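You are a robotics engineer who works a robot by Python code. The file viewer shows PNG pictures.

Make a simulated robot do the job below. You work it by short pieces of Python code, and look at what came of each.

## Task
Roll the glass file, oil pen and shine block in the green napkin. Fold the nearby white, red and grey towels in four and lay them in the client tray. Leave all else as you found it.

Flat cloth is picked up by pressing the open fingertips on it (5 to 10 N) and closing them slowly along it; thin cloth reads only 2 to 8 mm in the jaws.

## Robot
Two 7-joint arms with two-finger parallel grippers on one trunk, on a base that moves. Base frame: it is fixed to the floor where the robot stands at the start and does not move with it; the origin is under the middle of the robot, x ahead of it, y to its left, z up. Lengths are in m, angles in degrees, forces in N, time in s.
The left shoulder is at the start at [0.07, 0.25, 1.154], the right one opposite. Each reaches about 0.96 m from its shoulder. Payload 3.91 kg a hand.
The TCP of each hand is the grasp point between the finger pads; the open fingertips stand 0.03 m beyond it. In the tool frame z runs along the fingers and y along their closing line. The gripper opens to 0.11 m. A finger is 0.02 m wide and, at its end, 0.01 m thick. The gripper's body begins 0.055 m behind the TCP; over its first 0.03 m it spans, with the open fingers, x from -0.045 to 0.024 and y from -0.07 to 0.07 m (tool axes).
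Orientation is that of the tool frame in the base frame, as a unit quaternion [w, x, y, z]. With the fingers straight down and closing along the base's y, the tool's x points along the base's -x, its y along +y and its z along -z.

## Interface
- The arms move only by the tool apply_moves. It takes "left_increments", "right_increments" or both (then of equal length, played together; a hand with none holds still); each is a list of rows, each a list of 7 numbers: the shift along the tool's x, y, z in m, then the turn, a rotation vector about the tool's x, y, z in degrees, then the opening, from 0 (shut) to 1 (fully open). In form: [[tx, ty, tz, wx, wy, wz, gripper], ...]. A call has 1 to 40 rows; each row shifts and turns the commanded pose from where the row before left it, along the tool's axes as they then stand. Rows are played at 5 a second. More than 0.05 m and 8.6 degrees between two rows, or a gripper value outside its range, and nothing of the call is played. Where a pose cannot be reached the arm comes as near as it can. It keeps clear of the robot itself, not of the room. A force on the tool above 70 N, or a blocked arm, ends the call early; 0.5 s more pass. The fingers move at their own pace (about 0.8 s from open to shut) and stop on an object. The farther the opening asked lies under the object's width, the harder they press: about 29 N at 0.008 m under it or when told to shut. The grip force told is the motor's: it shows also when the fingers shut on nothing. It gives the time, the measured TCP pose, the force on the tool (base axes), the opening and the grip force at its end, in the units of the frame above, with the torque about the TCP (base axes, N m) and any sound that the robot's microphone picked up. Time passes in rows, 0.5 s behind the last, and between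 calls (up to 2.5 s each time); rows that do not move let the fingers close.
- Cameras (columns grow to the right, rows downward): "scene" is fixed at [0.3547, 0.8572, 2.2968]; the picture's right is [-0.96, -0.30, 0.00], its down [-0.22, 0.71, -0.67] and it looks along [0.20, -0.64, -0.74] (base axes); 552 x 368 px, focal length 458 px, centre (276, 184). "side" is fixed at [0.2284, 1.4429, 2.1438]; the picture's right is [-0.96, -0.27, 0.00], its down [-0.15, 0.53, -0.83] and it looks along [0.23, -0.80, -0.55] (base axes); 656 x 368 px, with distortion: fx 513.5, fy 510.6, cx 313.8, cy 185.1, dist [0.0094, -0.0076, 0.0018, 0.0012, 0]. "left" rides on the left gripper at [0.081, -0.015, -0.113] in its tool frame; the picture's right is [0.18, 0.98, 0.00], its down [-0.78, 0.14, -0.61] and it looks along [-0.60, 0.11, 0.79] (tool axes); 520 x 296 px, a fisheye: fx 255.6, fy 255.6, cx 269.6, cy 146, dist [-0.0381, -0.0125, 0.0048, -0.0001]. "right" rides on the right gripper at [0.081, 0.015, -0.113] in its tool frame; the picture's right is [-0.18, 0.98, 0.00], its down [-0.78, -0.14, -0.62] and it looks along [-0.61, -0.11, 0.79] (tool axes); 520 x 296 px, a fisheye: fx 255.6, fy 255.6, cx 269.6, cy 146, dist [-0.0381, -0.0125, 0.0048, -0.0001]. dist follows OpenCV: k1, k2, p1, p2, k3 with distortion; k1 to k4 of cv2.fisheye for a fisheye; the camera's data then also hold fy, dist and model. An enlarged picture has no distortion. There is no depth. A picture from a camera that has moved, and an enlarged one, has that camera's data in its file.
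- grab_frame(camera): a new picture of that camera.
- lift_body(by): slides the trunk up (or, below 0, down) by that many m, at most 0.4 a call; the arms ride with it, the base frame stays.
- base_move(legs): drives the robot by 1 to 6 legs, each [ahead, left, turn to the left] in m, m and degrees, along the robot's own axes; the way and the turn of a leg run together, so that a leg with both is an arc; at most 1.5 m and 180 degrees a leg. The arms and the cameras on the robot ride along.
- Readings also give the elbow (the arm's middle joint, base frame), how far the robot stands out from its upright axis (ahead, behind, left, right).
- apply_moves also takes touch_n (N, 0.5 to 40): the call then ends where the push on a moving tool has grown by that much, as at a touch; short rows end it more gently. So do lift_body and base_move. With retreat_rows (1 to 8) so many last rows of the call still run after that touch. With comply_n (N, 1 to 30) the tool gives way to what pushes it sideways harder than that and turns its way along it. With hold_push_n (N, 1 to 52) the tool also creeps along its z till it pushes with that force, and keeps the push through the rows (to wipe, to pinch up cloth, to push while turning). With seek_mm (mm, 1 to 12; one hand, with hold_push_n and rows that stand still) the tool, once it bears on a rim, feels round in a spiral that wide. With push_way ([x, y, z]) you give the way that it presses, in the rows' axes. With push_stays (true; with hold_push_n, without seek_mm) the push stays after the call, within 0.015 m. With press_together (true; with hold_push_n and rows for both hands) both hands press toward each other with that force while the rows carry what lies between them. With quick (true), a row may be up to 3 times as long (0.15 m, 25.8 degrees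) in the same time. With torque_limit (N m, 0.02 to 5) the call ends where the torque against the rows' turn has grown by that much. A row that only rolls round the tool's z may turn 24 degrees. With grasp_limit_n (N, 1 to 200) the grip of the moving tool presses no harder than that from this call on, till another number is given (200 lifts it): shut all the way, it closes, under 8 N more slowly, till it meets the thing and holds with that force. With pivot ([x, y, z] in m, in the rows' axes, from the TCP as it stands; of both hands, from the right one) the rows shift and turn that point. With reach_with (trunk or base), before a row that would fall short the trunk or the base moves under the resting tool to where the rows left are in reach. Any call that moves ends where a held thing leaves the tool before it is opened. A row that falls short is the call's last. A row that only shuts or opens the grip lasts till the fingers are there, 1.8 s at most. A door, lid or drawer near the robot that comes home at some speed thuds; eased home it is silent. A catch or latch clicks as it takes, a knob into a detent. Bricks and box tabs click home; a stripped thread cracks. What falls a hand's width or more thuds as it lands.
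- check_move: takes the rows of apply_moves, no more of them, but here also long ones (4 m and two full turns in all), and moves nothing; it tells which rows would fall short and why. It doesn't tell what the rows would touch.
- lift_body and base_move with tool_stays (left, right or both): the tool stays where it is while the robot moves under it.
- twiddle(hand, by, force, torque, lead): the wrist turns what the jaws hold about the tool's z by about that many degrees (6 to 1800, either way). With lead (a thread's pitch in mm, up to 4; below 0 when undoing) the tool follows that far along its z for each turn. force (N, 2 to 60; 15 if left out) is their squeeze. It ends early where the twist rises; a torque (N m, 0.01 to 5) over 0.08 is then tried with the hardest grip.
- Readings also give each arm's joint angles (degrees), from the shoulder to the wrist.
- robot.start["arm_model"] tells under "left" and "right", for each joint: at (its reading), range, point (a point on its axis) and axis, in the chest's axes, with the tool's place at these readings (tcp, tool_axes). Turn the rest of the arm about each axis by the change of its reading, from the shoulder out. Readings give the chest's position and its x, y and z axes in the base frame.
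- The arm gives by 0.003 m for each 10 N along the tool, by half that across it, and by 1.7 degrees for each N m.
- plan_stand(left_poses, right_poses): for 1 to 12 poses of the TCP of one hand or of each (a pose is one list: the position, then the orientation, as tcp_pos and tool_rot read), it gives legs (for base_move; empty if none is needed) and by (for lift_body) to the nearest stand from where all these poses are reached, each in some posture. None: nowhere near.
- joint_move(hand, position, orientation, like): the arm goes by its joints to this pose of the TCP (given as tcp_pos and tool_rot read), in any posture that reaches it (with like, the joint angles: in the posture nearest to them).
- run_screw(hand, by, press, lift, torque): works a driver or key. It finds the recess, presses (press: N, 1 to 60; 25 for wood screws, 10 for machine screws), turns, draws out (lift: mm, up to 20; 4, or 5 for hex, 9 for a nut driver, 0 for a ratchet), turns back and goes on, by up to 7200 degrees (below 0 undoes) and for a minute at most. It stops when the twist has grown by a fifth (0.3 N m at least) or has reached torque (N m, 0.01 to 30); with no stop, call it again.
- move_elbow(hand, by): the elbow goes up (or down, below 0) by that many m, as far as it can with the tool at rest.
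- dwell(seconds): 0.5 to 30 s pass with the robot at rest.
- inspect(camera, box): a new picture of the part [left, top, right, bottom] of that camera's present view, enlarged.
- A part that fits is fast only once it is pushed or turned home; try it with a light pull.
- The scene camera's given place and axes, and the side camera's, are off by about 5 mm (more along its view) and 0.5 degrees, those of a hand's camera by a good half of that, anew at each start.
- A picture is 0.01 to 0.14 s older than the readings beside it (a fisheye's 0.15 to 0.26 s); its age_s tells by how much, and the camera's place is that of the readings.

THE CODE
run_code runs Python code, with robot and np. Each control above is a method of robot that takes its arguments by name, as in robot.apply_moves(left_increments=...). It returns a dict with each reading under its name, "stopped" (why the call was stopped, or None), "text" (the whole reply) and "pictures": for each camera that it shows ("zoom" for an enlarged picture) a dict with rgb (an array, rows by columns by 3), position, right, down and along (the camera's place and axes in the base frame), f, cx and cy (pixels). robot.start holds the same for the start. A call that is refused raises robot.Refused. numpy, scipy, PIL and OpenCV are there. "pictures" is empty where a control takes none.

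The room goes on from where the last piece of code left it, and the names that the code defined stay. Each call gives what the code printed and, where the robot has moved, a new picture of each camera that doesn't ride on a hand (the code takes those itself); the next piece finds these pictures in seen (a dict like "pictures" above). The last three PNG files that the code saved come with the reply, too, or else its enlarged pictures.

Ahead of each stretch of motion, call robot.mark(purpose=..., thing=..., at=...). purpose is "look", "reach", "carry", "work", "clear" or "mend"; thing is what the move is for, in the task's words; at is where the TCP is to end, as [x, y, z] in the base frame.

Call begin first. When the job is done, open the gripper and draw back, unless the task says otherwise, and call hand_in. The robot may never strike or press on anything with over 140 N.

Request:
begin()

```text
The code runs in /workdir/runs/start0.
t: 0.0
left_tcp_pos: [0.3813, 0.5501, 1.0203]
left_tool_rot: [0.002, 0.004, 1.0, 0.001]
left_wrist_force: [0.0, 0.0, 0.0]
left_wrist_torque: [0.0, 0.0, 0.0]
left_gripper_width: 0.11
left_gripper_force: 0.0
left_joint angles: [43.1, 105.0, -42.2, 117.8, 100.3, -86.3, 16.9]
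left_elbow: [0.019, 0.6401, 1.231]
right_tcp_pos: [0.4657, -0.1943, 1.0826]
right_tool_rot: [0.0, 0.004, 1.0, -0.002]
right_wrist_force: [0.0, 0.0, 0.0]
right_wrist_torque: [0.0, 0.0, 0.0]
right_gripper_width: 0.11
right_gripper_force: 0.1
right_joint angles: [103.3, 49.2, -85.6, 121.1, -75.2, 97.8, -106.2]
right_elbow: [0.339, -0.5399, 1.2191]
trunk travel left (down, up): [-0.589, 0.351]
robot x, y, heading: [0.0008, 0.0018, 0.0]
stands out: [0.51, 0.29, 0.71, 0.61]
chest position: [0.0029, 0.0009, 1.1538]
chest axes: [[1.0, 0.0, -0.0026], [0.0, 1.0, -0.0009], [0.0026, 0.0009, 1.0]]
at 0 s; pictures: scene, side
```

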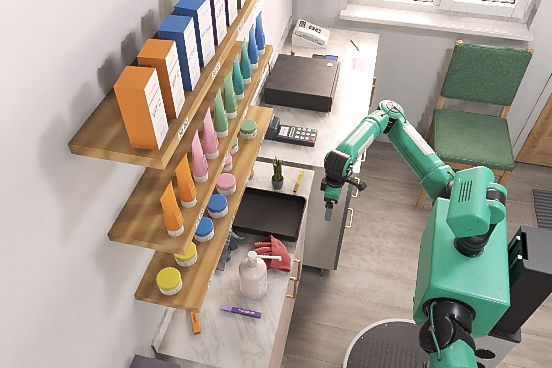

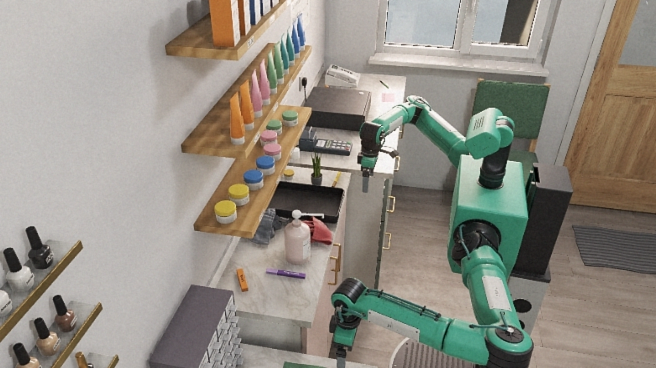

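```python
from PIL import Image
import numpy as np, json
print(robot.start.keys())
print(json.dumps(robot.start['arm_model'],default=lambda o: o.tolist())[:3000])
def save(p,name,scale=1):
    im=Image.fromarray(p['rgb'].astype(np.uint8))
    if scale!=1: im=im.resize((int(im.width*scale),int(im.height*scale)),Image.LANCZOS)
    im.save(name)
L0=robot.grab_frame(camera='left')['pictures']['left']
R0=robot.grab_frame(camera='right')['pictures']['right']
print({k:v for k,v in L0.items() if k!='rgb'})
save(L0,'l.png',2);save(R0,'r.png',2)
z=robot.inspect(camera='scene',box=[150,140,330,368])['pictures']['zoom']
print({k:v for k,v in z.items() if k!='rgb'},z['rgb'].shape)
save(z,'z.png')
```

```text
dict_keys(['stopped', 'text', 't', 'left_tcp_pos', 'left_tool_rot', 'left_wrist_force', 'left_wrist_torque', 'left_gripper_width', 'left_gripper_force', 'left_joint angles', 'left_elbow', 'right_tcp_pos', 'right_tool_rot', 'right_wrist_force', 'right_wrist_torque', 'right_gripper_width', 'right_gripper_force', 'right_joint angles', 'right_elbow', 'trunk travel left (down, up)', 'robot x, y, heading', 'stands out', 'chest position', 'chest axes', 'pictures', 'arm_model'])
{"left": {"at": [43.05, 105.03, -42.2, 117.79, 100.32, -86.28, 16.92], "range": [[-66.0, 170.0], [-23.0, 147.0], [-147.0, 147.0], [2.0, 144.0], [-164.0, 164.0], [-115.0, 115.0], [-172.0, 172.0]], "point": [[0.067, 0.1733, 0.0007], [0.067, 0.2489, 0.0007], [0.0457, 0.3648, 0.0235], [0.0157, 0.6387, 0.0774], [0.1346, 0.6223, 0.0742], [0.3745, 0.5478, 0.0595], [0.3749, 0.5479, 0.0045]], "axis": [[0.0, -1.0, -0.0009], [0.729, -0.0006, 0.6845], [0.1775, -0.9656, -0.1899], [0.0001, 0.193, -0.9812], [-0.9533, 0.2963, 0.0581], [-0.297, -0.9549, -0.0052], [-0.008, -0.003, 1.0]], "slides": [false, false, false, false, false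, false, false], "tcp": [0.376, 0.5483, -0.1305], "tool_axes": [[-0.9999, 0.0064, -0.008], [0.0064, 1.0, 0.003], [0.008, 0.003, -1.0]]}, "right": {"at": [103.26, 49.22, -85.6, 121.15, -75.19, 97.81, -106.22], "range": [[-66.0, 170.0], [-23.0, 147.0], [-147.0, 147.0], [2.0, 144.0], [-164.0, 164.0], [-115.0, 115.0], [-172.0, 172.0]], "point": [[0.067, -0.1755, 0.0003], [0.067, -0.2511, 0.0003], [0.1433, -0.3419, 0.0184], [0.3355, -0.541, 0.0656], [0.3875, -0.4348, 0.0869], [0.4591, -0.1961, 0.1211], [0.4594, -0.1962, 0.0661]], "axis": [[0.0, -1.0, -0.0009], [0.2318, 0.0009, -0.9728], [0.6354, -0.7573, 0.1507], [-0.2877, -0.051, 0.9564], [0.2846, 0.9489, 0.1362], [-0.9576, 0.288, -0.0054], [0.0053, -0.0012, -1.0]], "slides": [false, false, false, false, false, false, false], "tcp": [0.4601, -0.1963, -0.0689], "tool_axes": [[-0.9999, 0.0089, -0.0053], [0.0089, 1.0, -0.0012], [0.0053, -0.0012, -1.0]]}}
{'position': array([0.3005, 0.5358, 1.1328]), 'right': array([-1.715e-01,  9.852e-01,  3.000e-04]), 'down': array([0.7754, 0.1348, 0.6168]), 'along': array([ 0.6077,  0.1059, -0.7871]), 'f': 255.6, 'cx': 269.6, 'cy': 146.0, 'fy': 255.6, 'dist': array([-0.0381, -0.0125,  0.0048, -0.0001]), 'model': 'fisheye', 'age_s': 0.243}
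{'position': array([0.3547, 0.8572, 2.2968]), 'right': array([-0.9553, -0.2957,  0.    ]), 'down': array([-0.2186,  0.7062, -0.6734]), 'along': array([ 0.1992, -0.6433, -0.7393]), 'f': 739.0, 'cx': 334.1, 'cy': 71.0, 'age_s': 0.022} (368, 552, 3)
at 0 s; pictures: l.png, r.png, z.png
```

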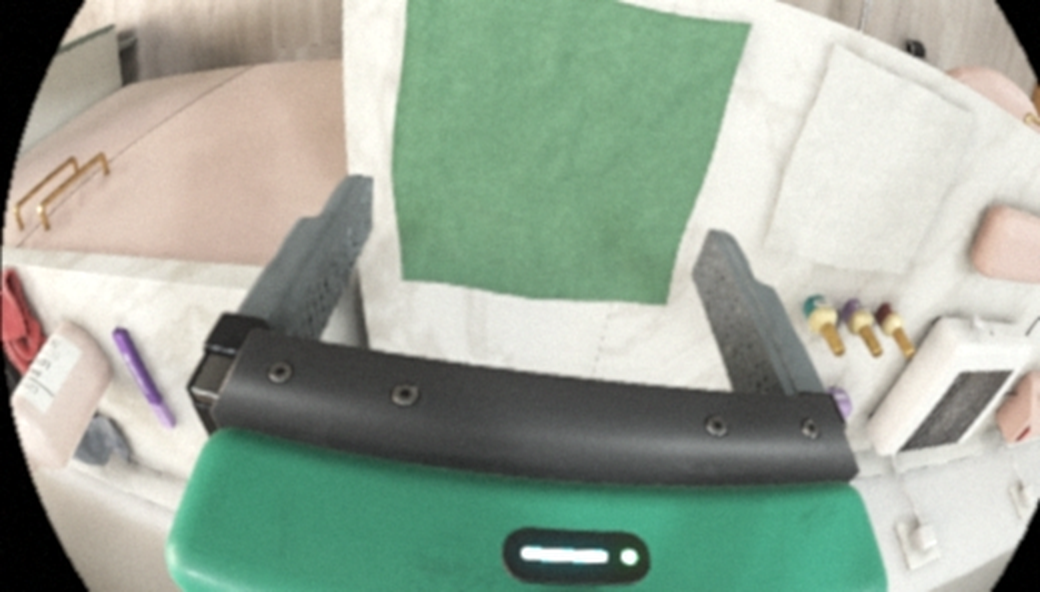

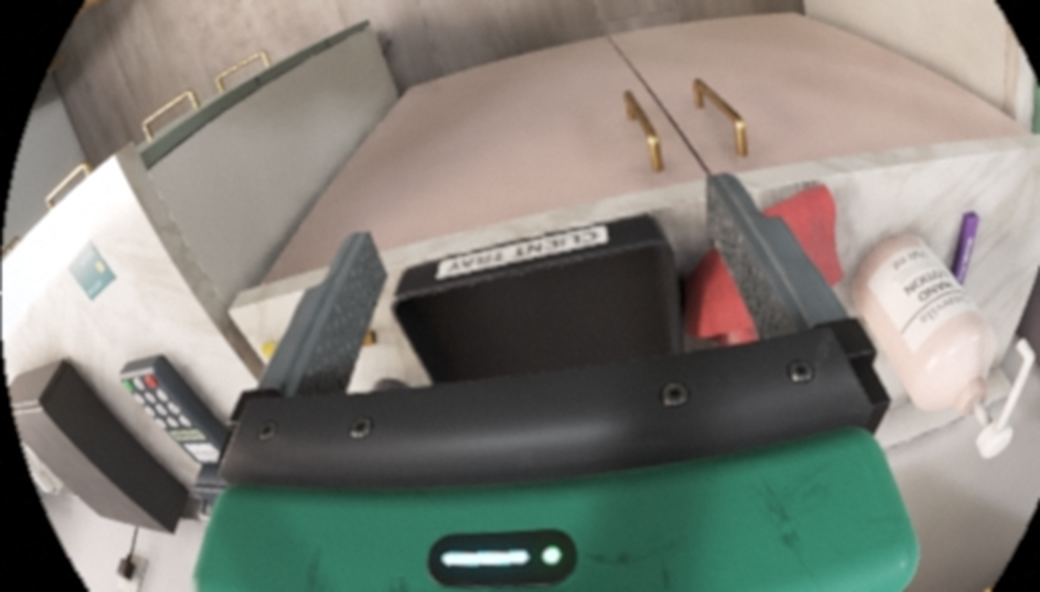

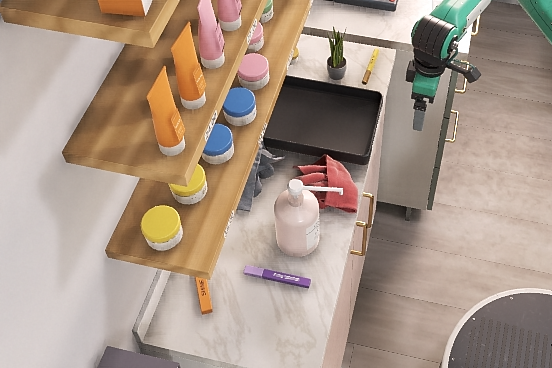

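```python
def zoom(cam,box,name=None,scale=2):
    z=robot.inspect(camera=cam,box=box)['pictures']['zoom']
    if name: save(z,name,scale)
    return z
z1=zoom('scene',[200,200,320,280],'a.png')
z2=zoom('scene',[170,270,290,350],'b.png')
z3=zoom('scene',[220,130,340,210],'c.png')
```

```text
at 0 s; pictures: a.png, b.png, c.png
```

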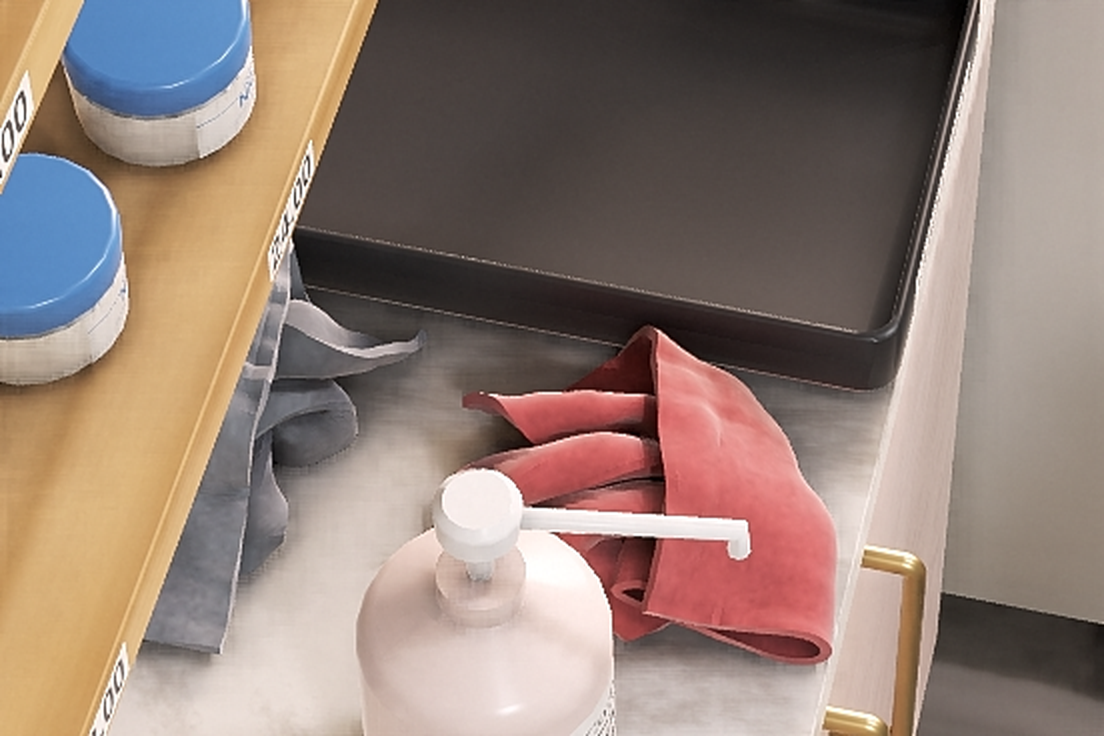

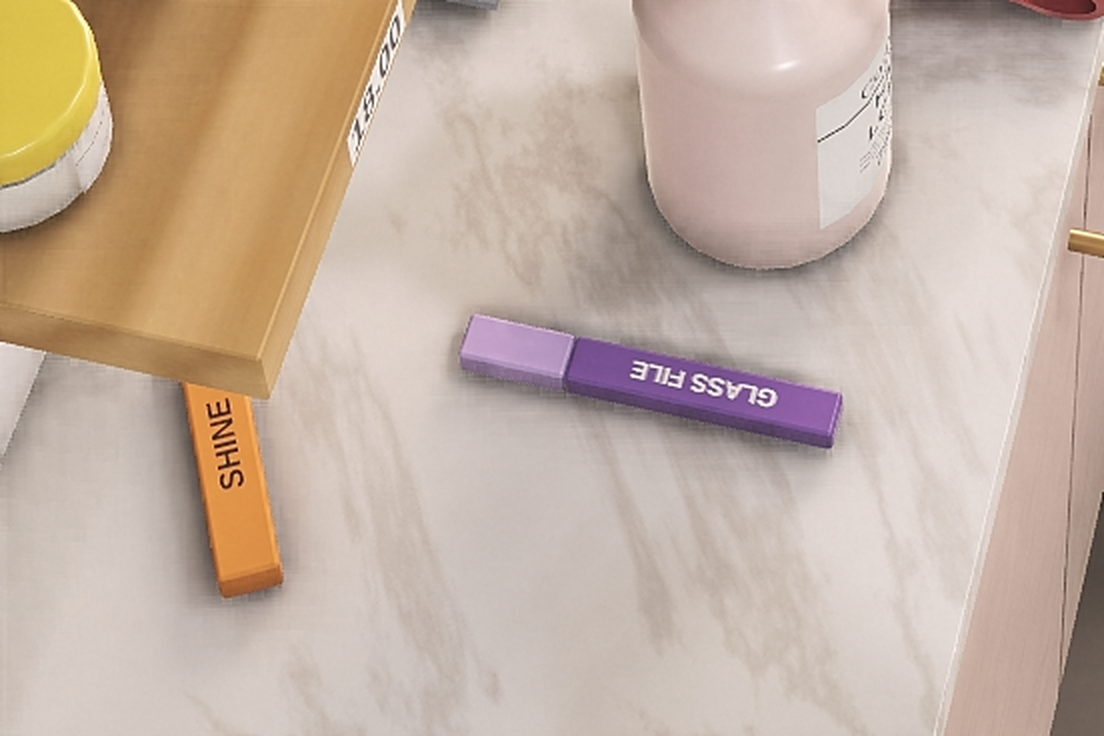

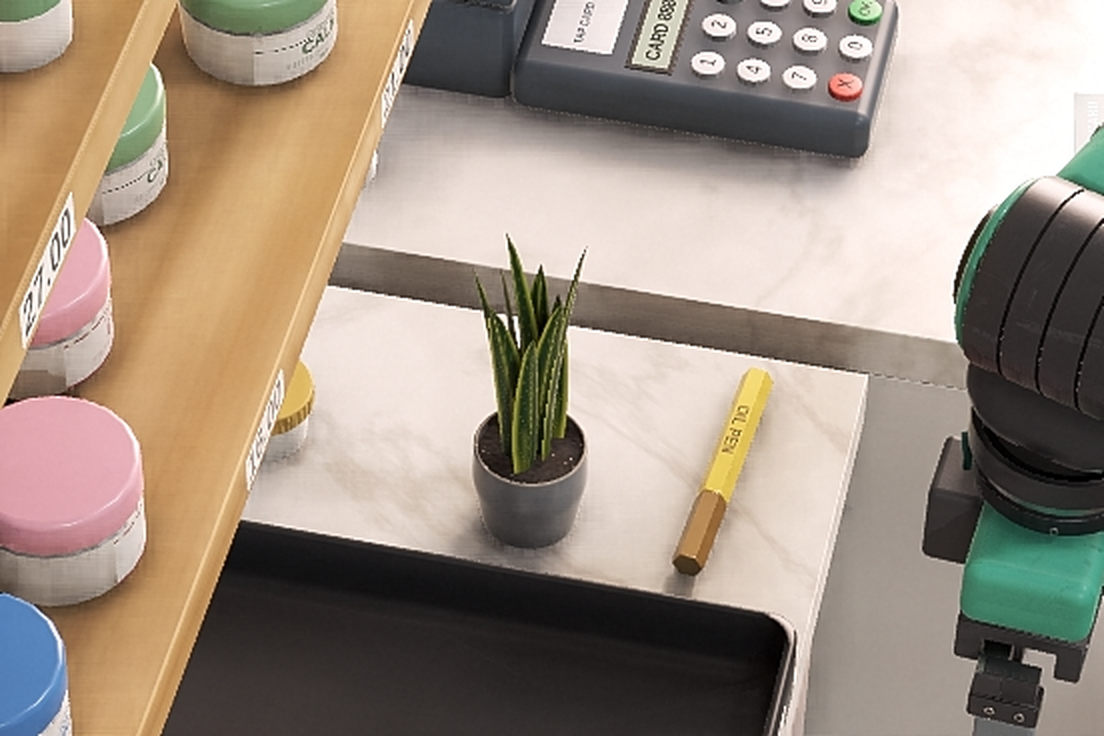

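```python
z4=zoom('side',[225,180,365,260],'a.png')
z5=zoom('side',[210,240,350,320],'b.png')
z6=zoom('side',[210,280,400,368],'c.png')
```

```text
at 0 s; pictures: a.png, b.png, c.png
```

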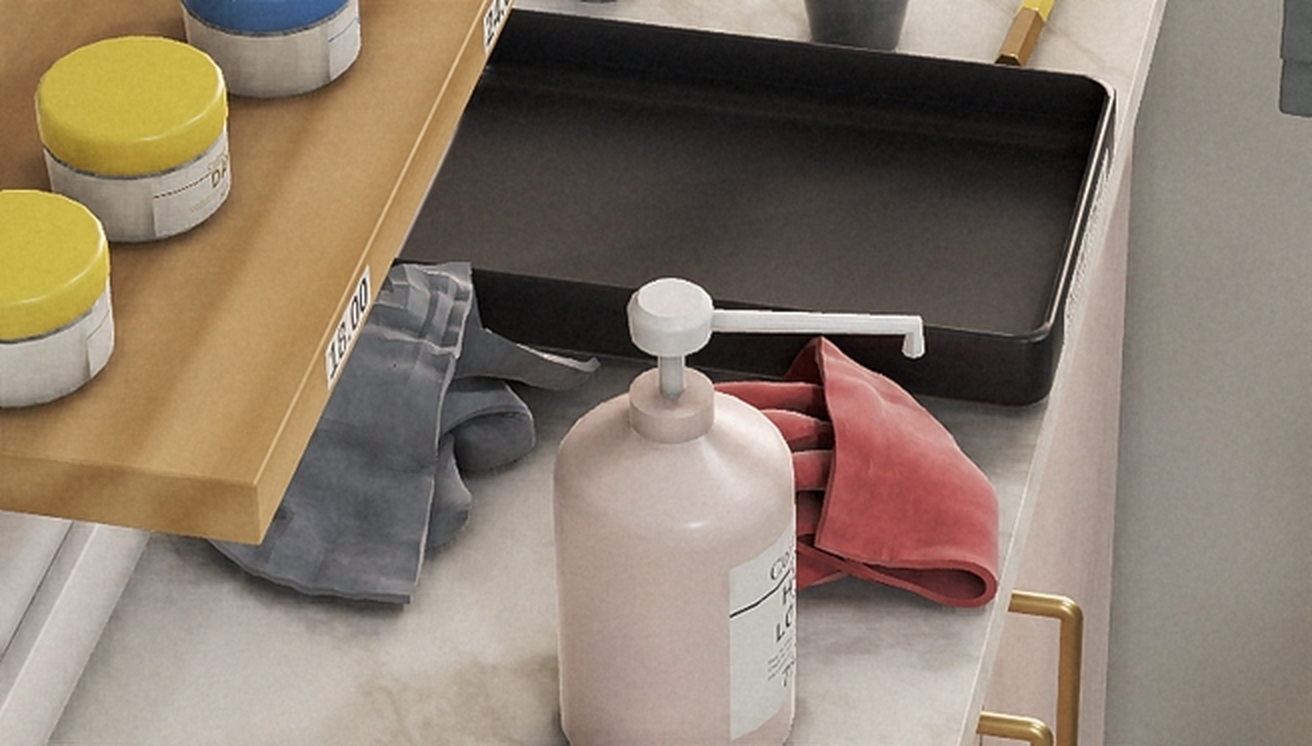

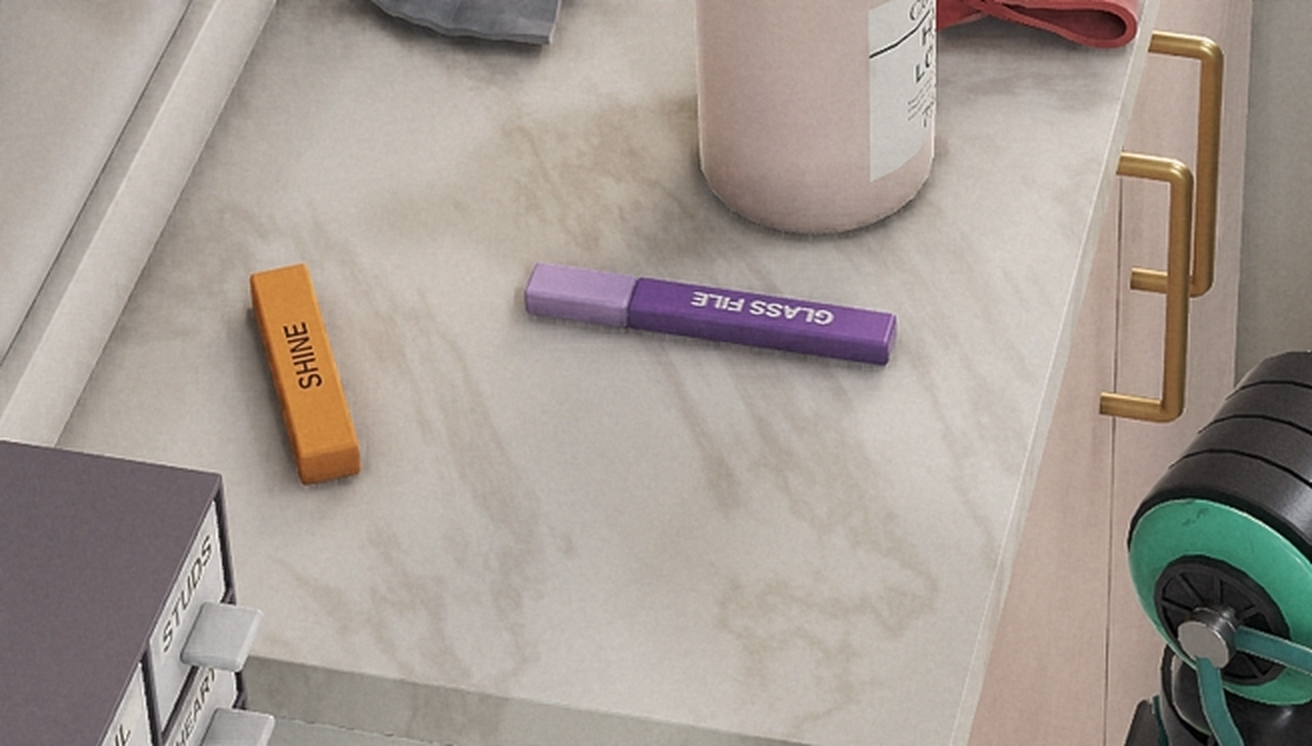

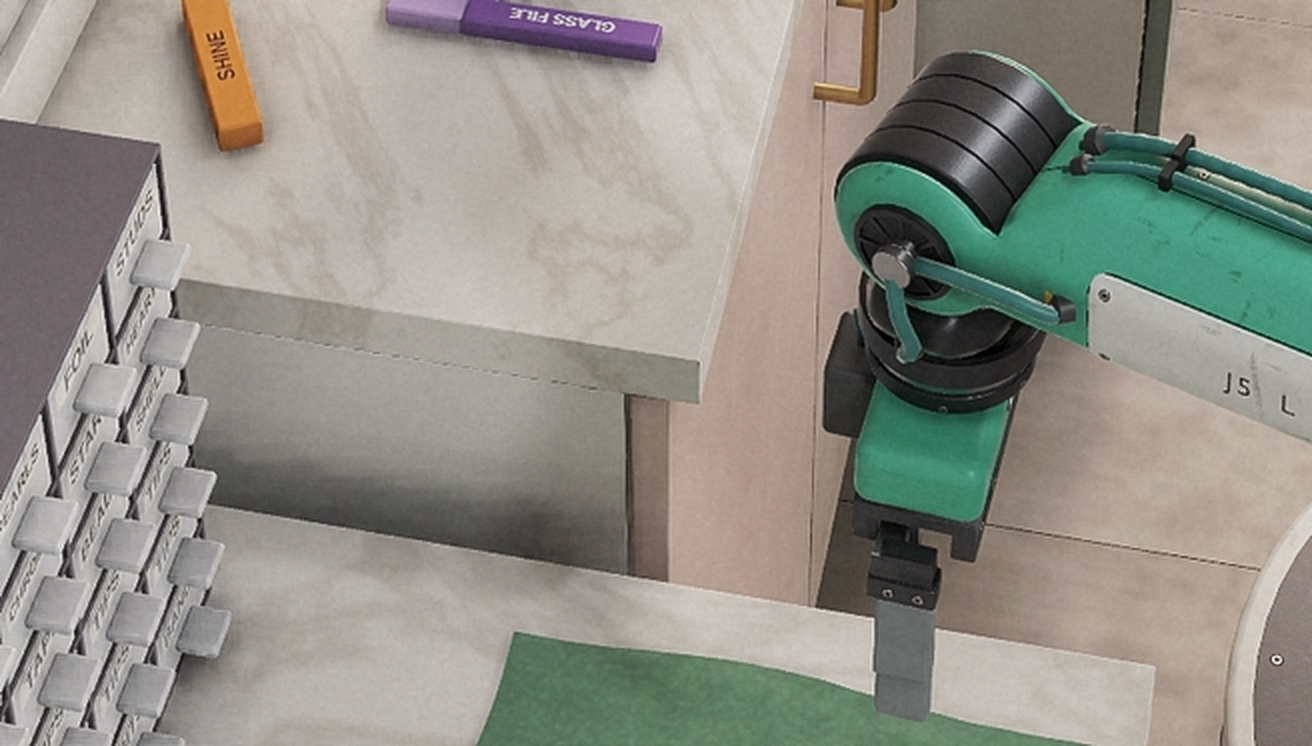

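```python
z7=zoom('left',[350,0,520,150],'a.png')
z8=zoom('left',[160,0,400,190],'b.png')
z9=zoom('left',[380,110,520,290],'c.png')
for z in (z7,z8,z9): print({k:v for k,v in z.items() if k!='rgb'},z['rgb'].shape)
```

```text
{'position': array([0.3005, 0.5358, 1.1328]), 'right': array([-1.715e-01,  9.852e-01,  3.000e-04]), 'down': array([0.7754, 0.1348, 0.6168]), 'along': array([ 0.6077,  0.1059, -0.7871]), 'f': 239.5, 'cx': 6.3, 'cy': 513.4, 'age_s': 0.243} (520, 520, 3)
{'position': array([0.3005, 0.5358, 1.1328]), 'right': array([-1.715e-01,  9.852e-01,  3.000e-04]), 'down': array([0.7754, 0.1348, 0.6168]), 'along': array([ 0.6077,  0.1059, -0.7871]), 'f': 430.9, 'cx': 231.7, 'cy': 379.2, 'age_s': 0.243} (520, 520, 3)
{'position': array([0.3005, 0.5358, 1.1328]), 'right': array([-1.715e-01,  9.852e-01,  3.000e-04]), 'down': array([0.7754, 0.1348, 0.6168]), 'along': array([ 0.6077,  0.1059, -0.7871]), 'f': 217.8, 'cx': 52.8, 'cy': 52.8, 'age_s': 0.243} (520, 520, 3)
at 0 s; pictures: a.png, b.png, c.png
```

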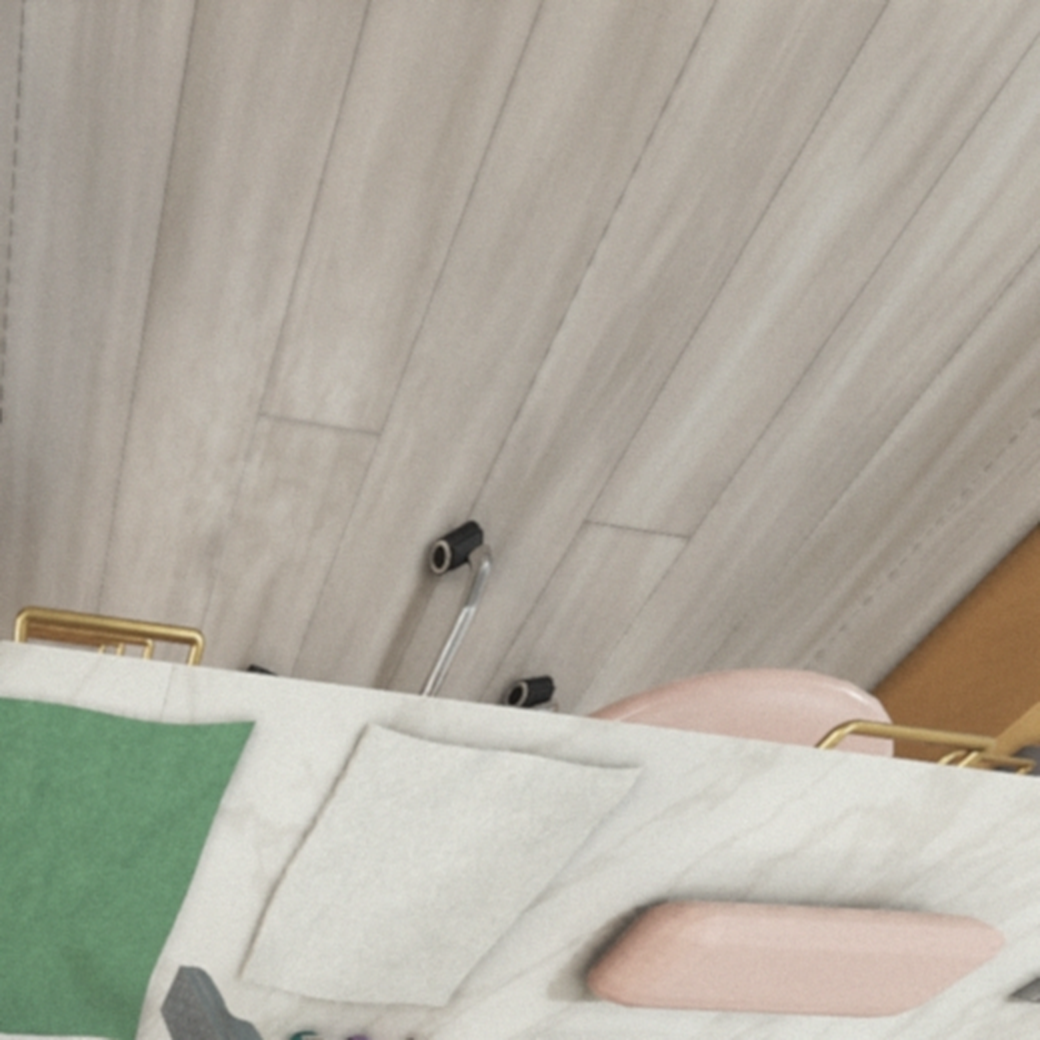

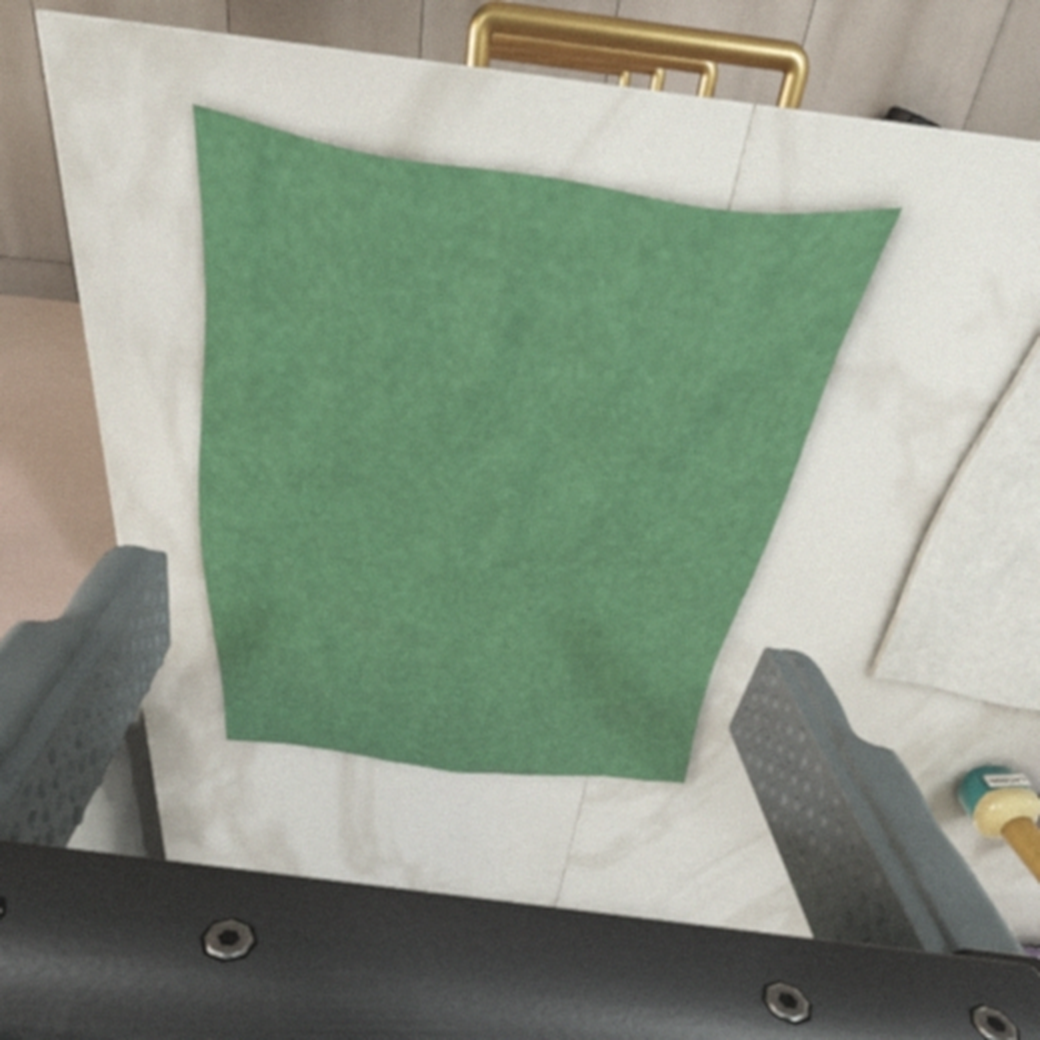

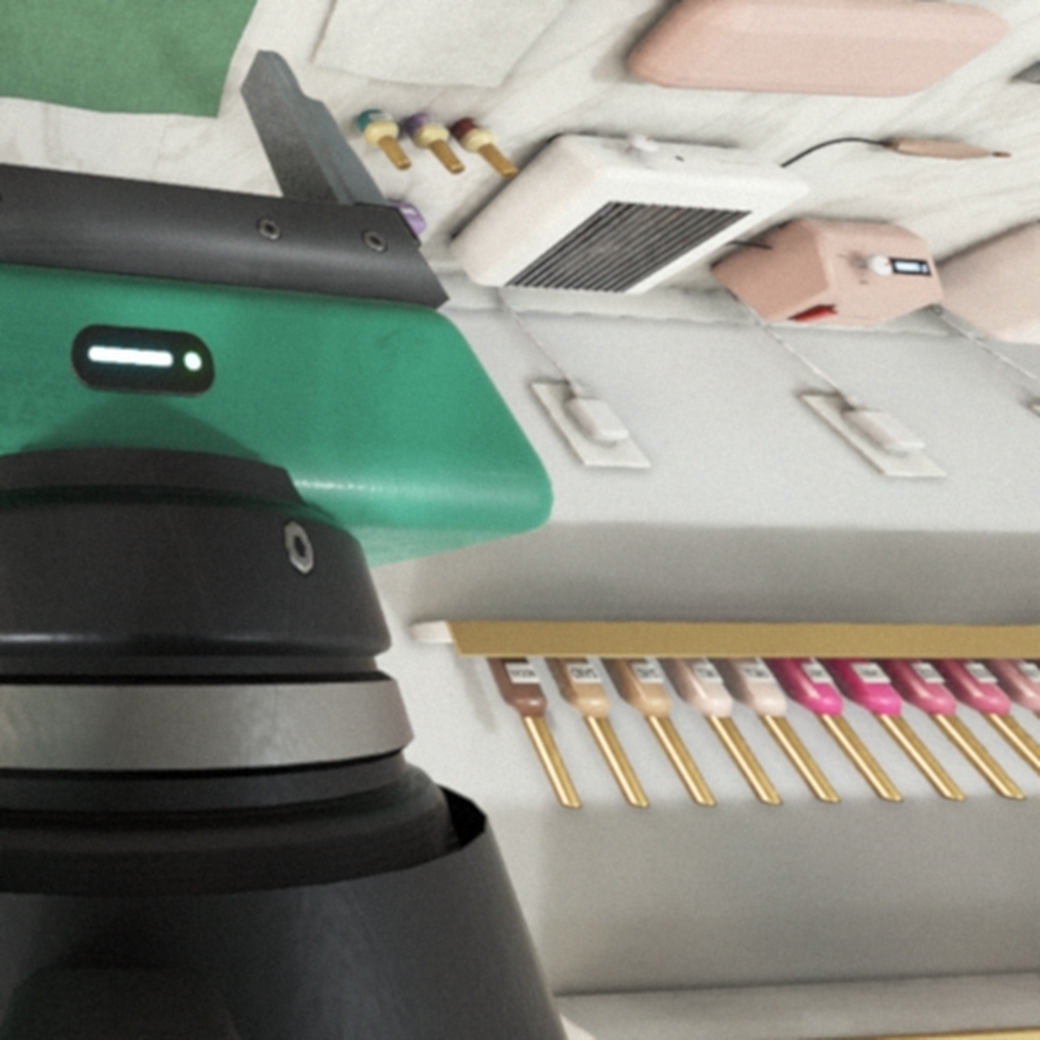

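```python
import cv2
from scipy.spatial.transform import Rotation as Rot
def ray(p,u,v):
    f=p['f']; fy=p.get('fy',f)
    K=np.array([[f,0,p['cx']],[0,fy,p['cy']],[0,0,1.]])
    pt=np.array([[[u,v]]],float)
    if p.get('model')=='fisheye':
        x,y=cv2.fisheye.undistortPoints(pt,K,np.array(p['dist'],float))[0,0]
    elif 'dist' in p and p['dist'] is not None:
        x,y=cv2.undistortPoints(pt,K,np.array(p['dist'],float))[0,0]
    else:
        x,y=(u-p['cx'])/f,(v-p['cy'])/fy
    d=np.array(p['along'])+x*np.array(p['right'])+y*np.array(p['down'])
    return np.array(p['position'],float),d/np.linalg.norm(d)
def onz(p,u,v,z,s=1):
    o,d=ray(p,(u+0.5)/s-0.5,(v+0.5)/s-0.5); return o+d*(z-o[2])/d[2]
def tri(*obs,s=1):
    A=np.zeros((3,3));b=np.zeros(3);rs=[]
    for p,u,v in obs:
        o,d=ray(p,(u+0.5)/s-0.5,(v+0.5)/s-0.5);M=np.eye(3)-np.outer(d,d);A+=M;b+=M@o;rs.append((o,d))
    X=np.linalg.solve(A,b)
    return X,[round(float(np.linalg.norm(np.cross(X-o,d))),4) for o,d in rs]
def proj(p,X):
    X=np.atleast_2d(X)-np.array(p['position'])
    c=np.stack([X@np.array(p['right']),X@np.array(p['down']),X@np.array(p['along'])],1)
    f=p['f']; fy=p.get('fy',f)
    if p.get('model')=='fisheye':
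        r=np.hypot(c[:,0],c[:,1]);th=np.arctan2(r,c[:,2]);k=p['dist']
        td=th*(1+k[0]*th**2+k[1]*th**4+k[2]*th**6+k[3]*th**8)
        x=c[:,0]/np.maximum(r,1e-9)*td;y=c[:,1]/np.maximum(r,1e-9)*td
        bad=th>1.3; x[bad]=-99
    else:
        zz=np.maximum(c[:,2],1e-6)
        x=c[:,0]/zz;y=c[:,1]/zz
        if 'dist' in p and p['dist'] is not None:
            k=p['dist'];r2=x*x+y*y;g=1+k[0]*r2+k[1]*r2*r2+k[4]*r2**3
            x,y=x*g+2*k[2]*x*y+k[3]*(r2+2*x*x),y*g+k[2]*(r2+2*y*y)+2*k[3]*x*y
    return np.stack([x*f+p['cx'],y*fy+p['cy']],1)
from PIL import ImageDraw
def ortho(p,z,xr,yr,name=None,res=0.0006,grid=0.05,marks=None):
    # picture: up = +x, left = +y
    H=int((xr[1]-xr[0])/res);W=int((yr[1]-yr[0])/res)
    xs=xr[1]-(np.arange(H)+.5)*res;ys=yr[1]-(np.arange(W)+.5)*res
    XX,YY=np.meshgrid(xs,ys,indexing='ij')
    uv=proj(p,np.stack([XX.ravel(),YY.ravel(),np.full(XX.size,z)],1)).astype(np.float32)
    uv=np.clip(uv,-1e4,1e4)
    im=cv2.remap(p['rgb'].astype(np.uint8),uv[:,0].reshape(H,W),uv[:,1].reshape(H,W),cv2.INTER_CUBIC)
    I=Image.fromarray(im);D=ImageDraw.Draw(I,'RGBA')
    if grid:
        for x in np.arange(np.ceil(xr[0]/grid)*grid,xr[1],grid):
            r=(xr[1]-x)/res;D.line([(0,r),(W,r)],fill=(0,0,255,60));D.text((2,r-11),'%.2f'%x,fill=(0,0,255,255))
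        for y in np.arange(np.ceil(yr[0]/grid)*grid,yr[1],grid):
            c=(yr[1]-y)/res;D.line([(c,0),(c,H)],fill=(0,0,255,60));D.text((c+2,2),'%.2f'%y,fill=(0,0,255,255))
    for m in (marks or []):
        r=(xr[1]-m[0])/res;c=(yr[1]-m[1])/res;D.ellipse([c-3,r-3,c+3,r+3],outline=(255,0,0,255))
    if name: I.save(name)
    return im
np.set_printoptions(precision=4,suppress=True)
print('file corner dark',tri((z2,843,395),(z5,897,315),s=2))
print('file corner light',tri((z2,473,315),(z5,537,264),s=2))
print('shine corner',tri((z2,220,582),(z5,298,456),s=2))
print('shine corner2',tri((z2,281,564),(z5,358,447),s=2))
print('napkin far right corner',tri((z6,514,632),(z8,228,738),s=2))
print('table near right corner',tri((z6,1155,666),(z8,38,11),s=2))
print('red tip',tri((z1,648,326),(z4,821,338),s=2))
print('red corner',tri((z1,645,613),(z4,815,545),s=2))
print('grey corner',tri((z1,222,653),(z4,410,603),s=2))
print('pump',tri((z1,478,500),(z4,672,303),s=2))
print('tray corner top',tri((z1,880,335),(z4,1040,335),s=2))
```

```text
file corner dark (array([0.6029, 0.2135, 0.9229]), [0.0, 0.0])
file corner light (array([0.7389, 0.2231, 0.9223]), [0.0004, 0.0004])
shine corner (array([0.7835, 0.3428, 0.927 ]), [0.0011, 0.0011])
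shine corner2 (array([0.7672, 0.3291, 0.9226]), [0.0007, 0.0007])
napkin far right corner (array([0.6036, 0.4545, 0.7555]), [0.0039, 0.0039])
table near right corner (array([0.3105, 0.4013, 0.7738]), [0.0048, 0.0048])
red tip (array([ 0.6605, -0.0681,  0.9519]), [0.0019, 0.0019])
red corner (array([0.6256, 0.0537, 0.9461]), [0.0007, 0.0007])
grey corner (array([0.7774, 0.1029, 0.9217]), [0.0008, 0.0008])
pump (array([0.6593, 0.1251, 1.1089]), [0.0003, 0.0003])
tray corner top (array([ 0.5717, -0.0863,  0.9583]), [0.0016, 0.0016])
at 0 s; pictures: none, as the robot has not moved
```

```python
zs=zoom('scene',[140,150,340,368])
zd=zoom('side',[200,150,380,368])
ortho(zs,0.908,(0.5,0.95),(-0.55,0.5),'a.png',res=0.0009)
ortho(zd,0.908,(0.5,0.95),(-0.55,0.5),'b.png',res=0.0009)
zl=zoom('left',[130,0,520,200])
print({k:v for k,v in zl.items() if k!='rgb'},zl['rgb'].shape)
ortho(L0,0.76,(0.25,0.95),(0.35,1.55),'c.png',res=0.001)
```

```text
{'position': array([0.3005, 0.5358, 1.1328]), 'right': array([-0.1715,  0.9852,  0.0003]), 'down': array([0.7754, 0.1348, 0.6168]), 'along': array([ 0.6077,  0.1059, -0.7871]), 'f': 180.8, 'cx': 132.1, 'cy': 387.6, 'age_s': 0.243} (520, 520, 3)
at 0 s; pictures: a.png, b.png, c.png
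```

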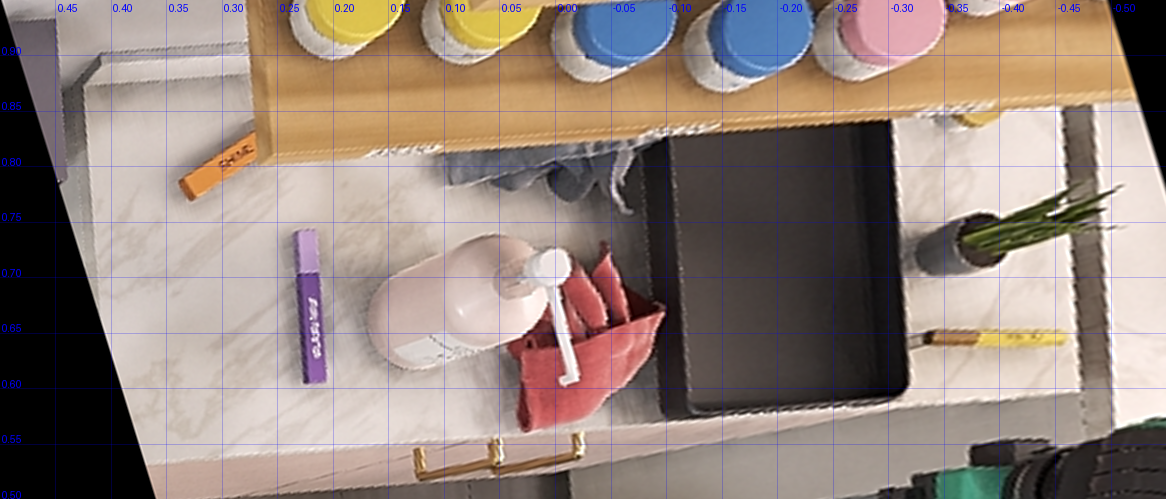

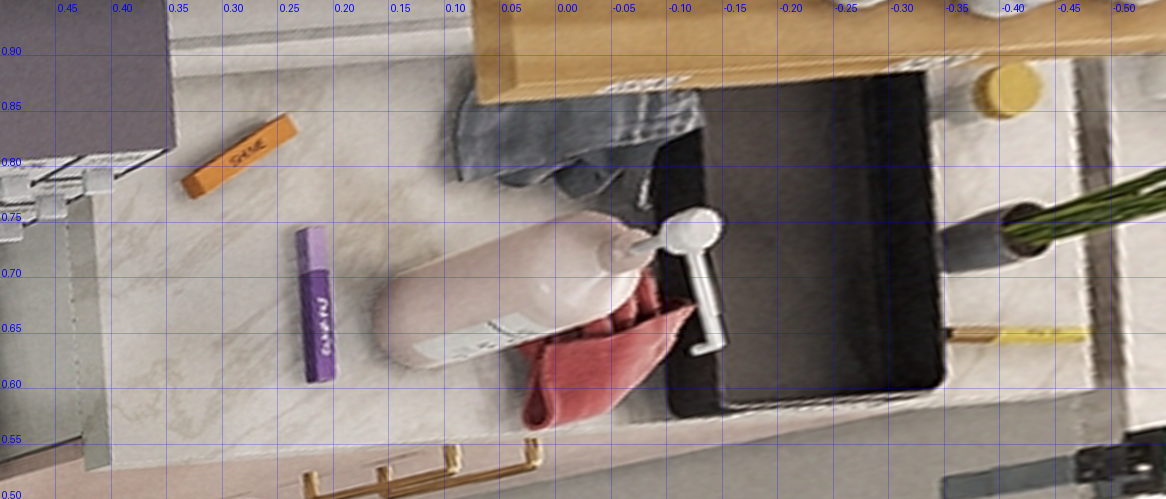

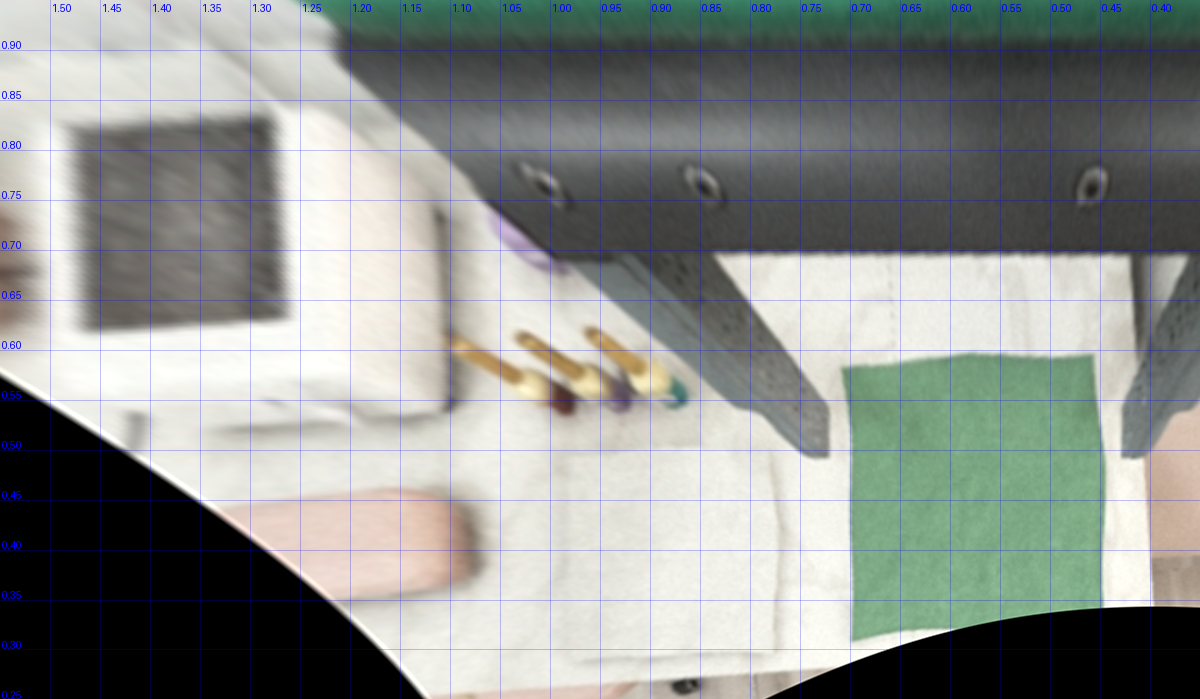

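```python
ortho(z7,0.76,(0.2,0.65),(0.6,1.25),'a.png',res=0.0006)
ortho(z8,0.76,(0.25,0.7),(0.35,0.85),'b.png',res=0.0006)
# shelf corners
print('shelf1 front-left top',tri((z2,262,362),(z4,256,485),s=2))
print('shelf1 front-left bottom',tri((z2,268,399),(z4,261,543),s=2))
print('drawer chest top corner', onz(z5,220,475,1.0,s=2))
zz1=zoom('scene',[40,40,280,320]);zz2=zoom('side',[140,0,340,260])
im=Image.new('RGB',(552+656,368));im.paste(Image.fromarray(zz1['rgb']),(0,0));im.paste(Image.fromarray(zz2['rgb']),(552,0));im.save('c.png')
```

```text
shelf1 front-left top (array([0.7068, 0.3915, 1.2209]), [0.0012, 0.0012])
shelf1 front-left bottom (array([0.7076, 0.3911, 1.1976]), [0.0006, 0.0006])
drawer chest top corner [0.7727 0.424  1.    ]
at 0 s; pictures: a.png, b.png, c.png
```

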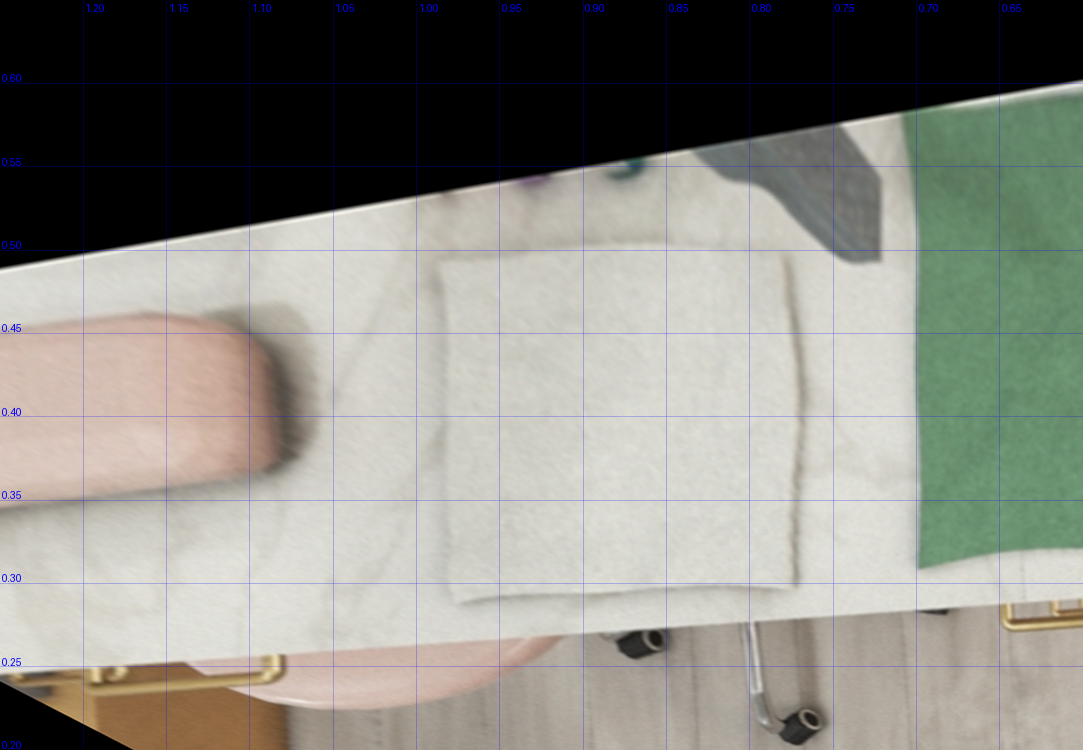

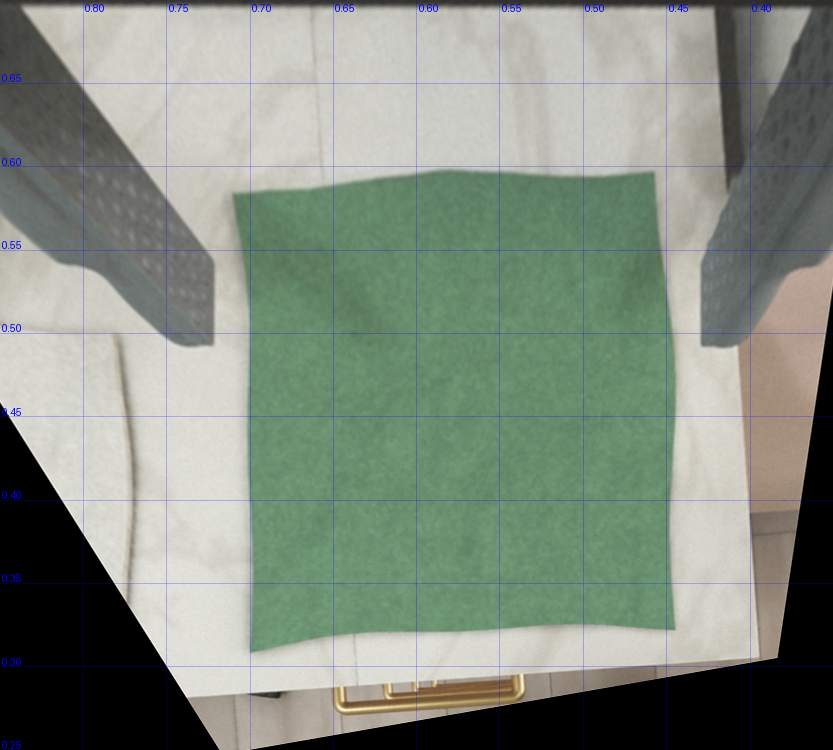

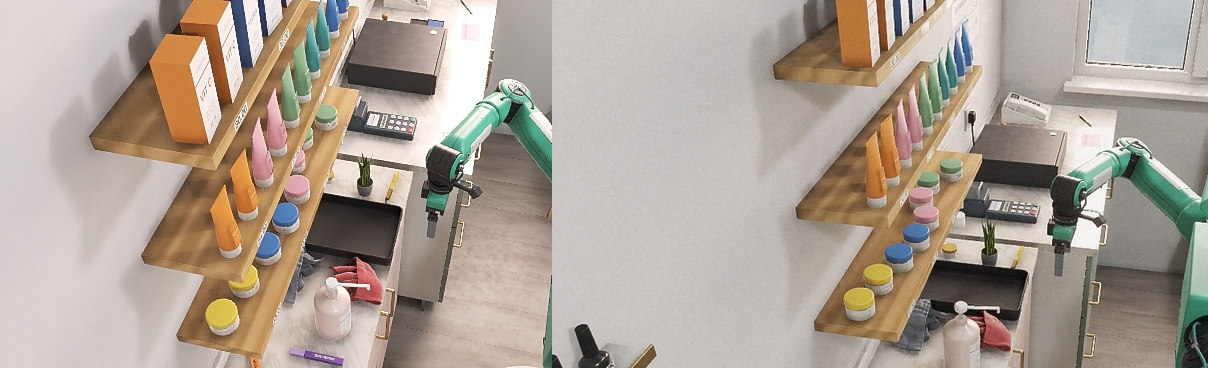

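```python
h1=zoom('scene',[305,135,395,225],'a.png')
h2=zoom('side',[335,105,425,200],'b.png')
h3=zoom('scene',[330,290,552,368],'c.png')
print('wheel',onz(z7,455,548,0.03,s=2),onz(z7,530,690,0.03,s=2),onz(z7,260,668,0.03,s=2))
print('seat',onz(z7,780,670,0.5,s=2),onz(z7,600,715,0.5,s=2),onz(z7,885,715,0.5,s=2))
print('mat/other',onz(z7,1038,525,0.0,s=2),onz(z7,875,690,0.0,s=2))
S0=robot.start['pictures']['scene'];D0=robot.start['pictures']['side']
for z in (0.2,0.25,0.3):
    print(z,[onz(S0,u,v,z)[:2] for u,v in [(345,365),(355,340),(375,323),(395,319),(415,321)]])
```

```text
wheel [0.0441 1.2269 0.03  ] [0.1891 1.5059 0.03  ] [0.2455 0.9882 0.03  ]
seat [0.176  1.3391 0.5   ] [0.243  1.1879 0.5   ] [0.1887 1.5001 0.5   ]
mat/other [-0.1519  2.1739  0.    ] [0.0714 2.1908 0.    ]
0.2 [array([0.2897, 0.0049]), array([ 0.2679, -0.1249]), array([ 0.191 , -0.2379]), array([ 0.1009, -0.2874]), array([ 0.0066, -0.3057])]
0.25 [array([0.2913, 0.0252]), array([ 0.27  , -0.1015]), array([ 0.1949, -0.2117]), array([ 0.107 , -0.2601]), array([ 0.0149, -0.278 ])]
0.3 [array([0.2928, 0.0455]), array([ 0.2721, -0.0781]), array([ 0.1988, -0.1856]), array([ 0.113 , -0.2328]), array([ 0.0232, -0.2503])]
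at 0 s; pictures: a.png, b.png, c.png
```

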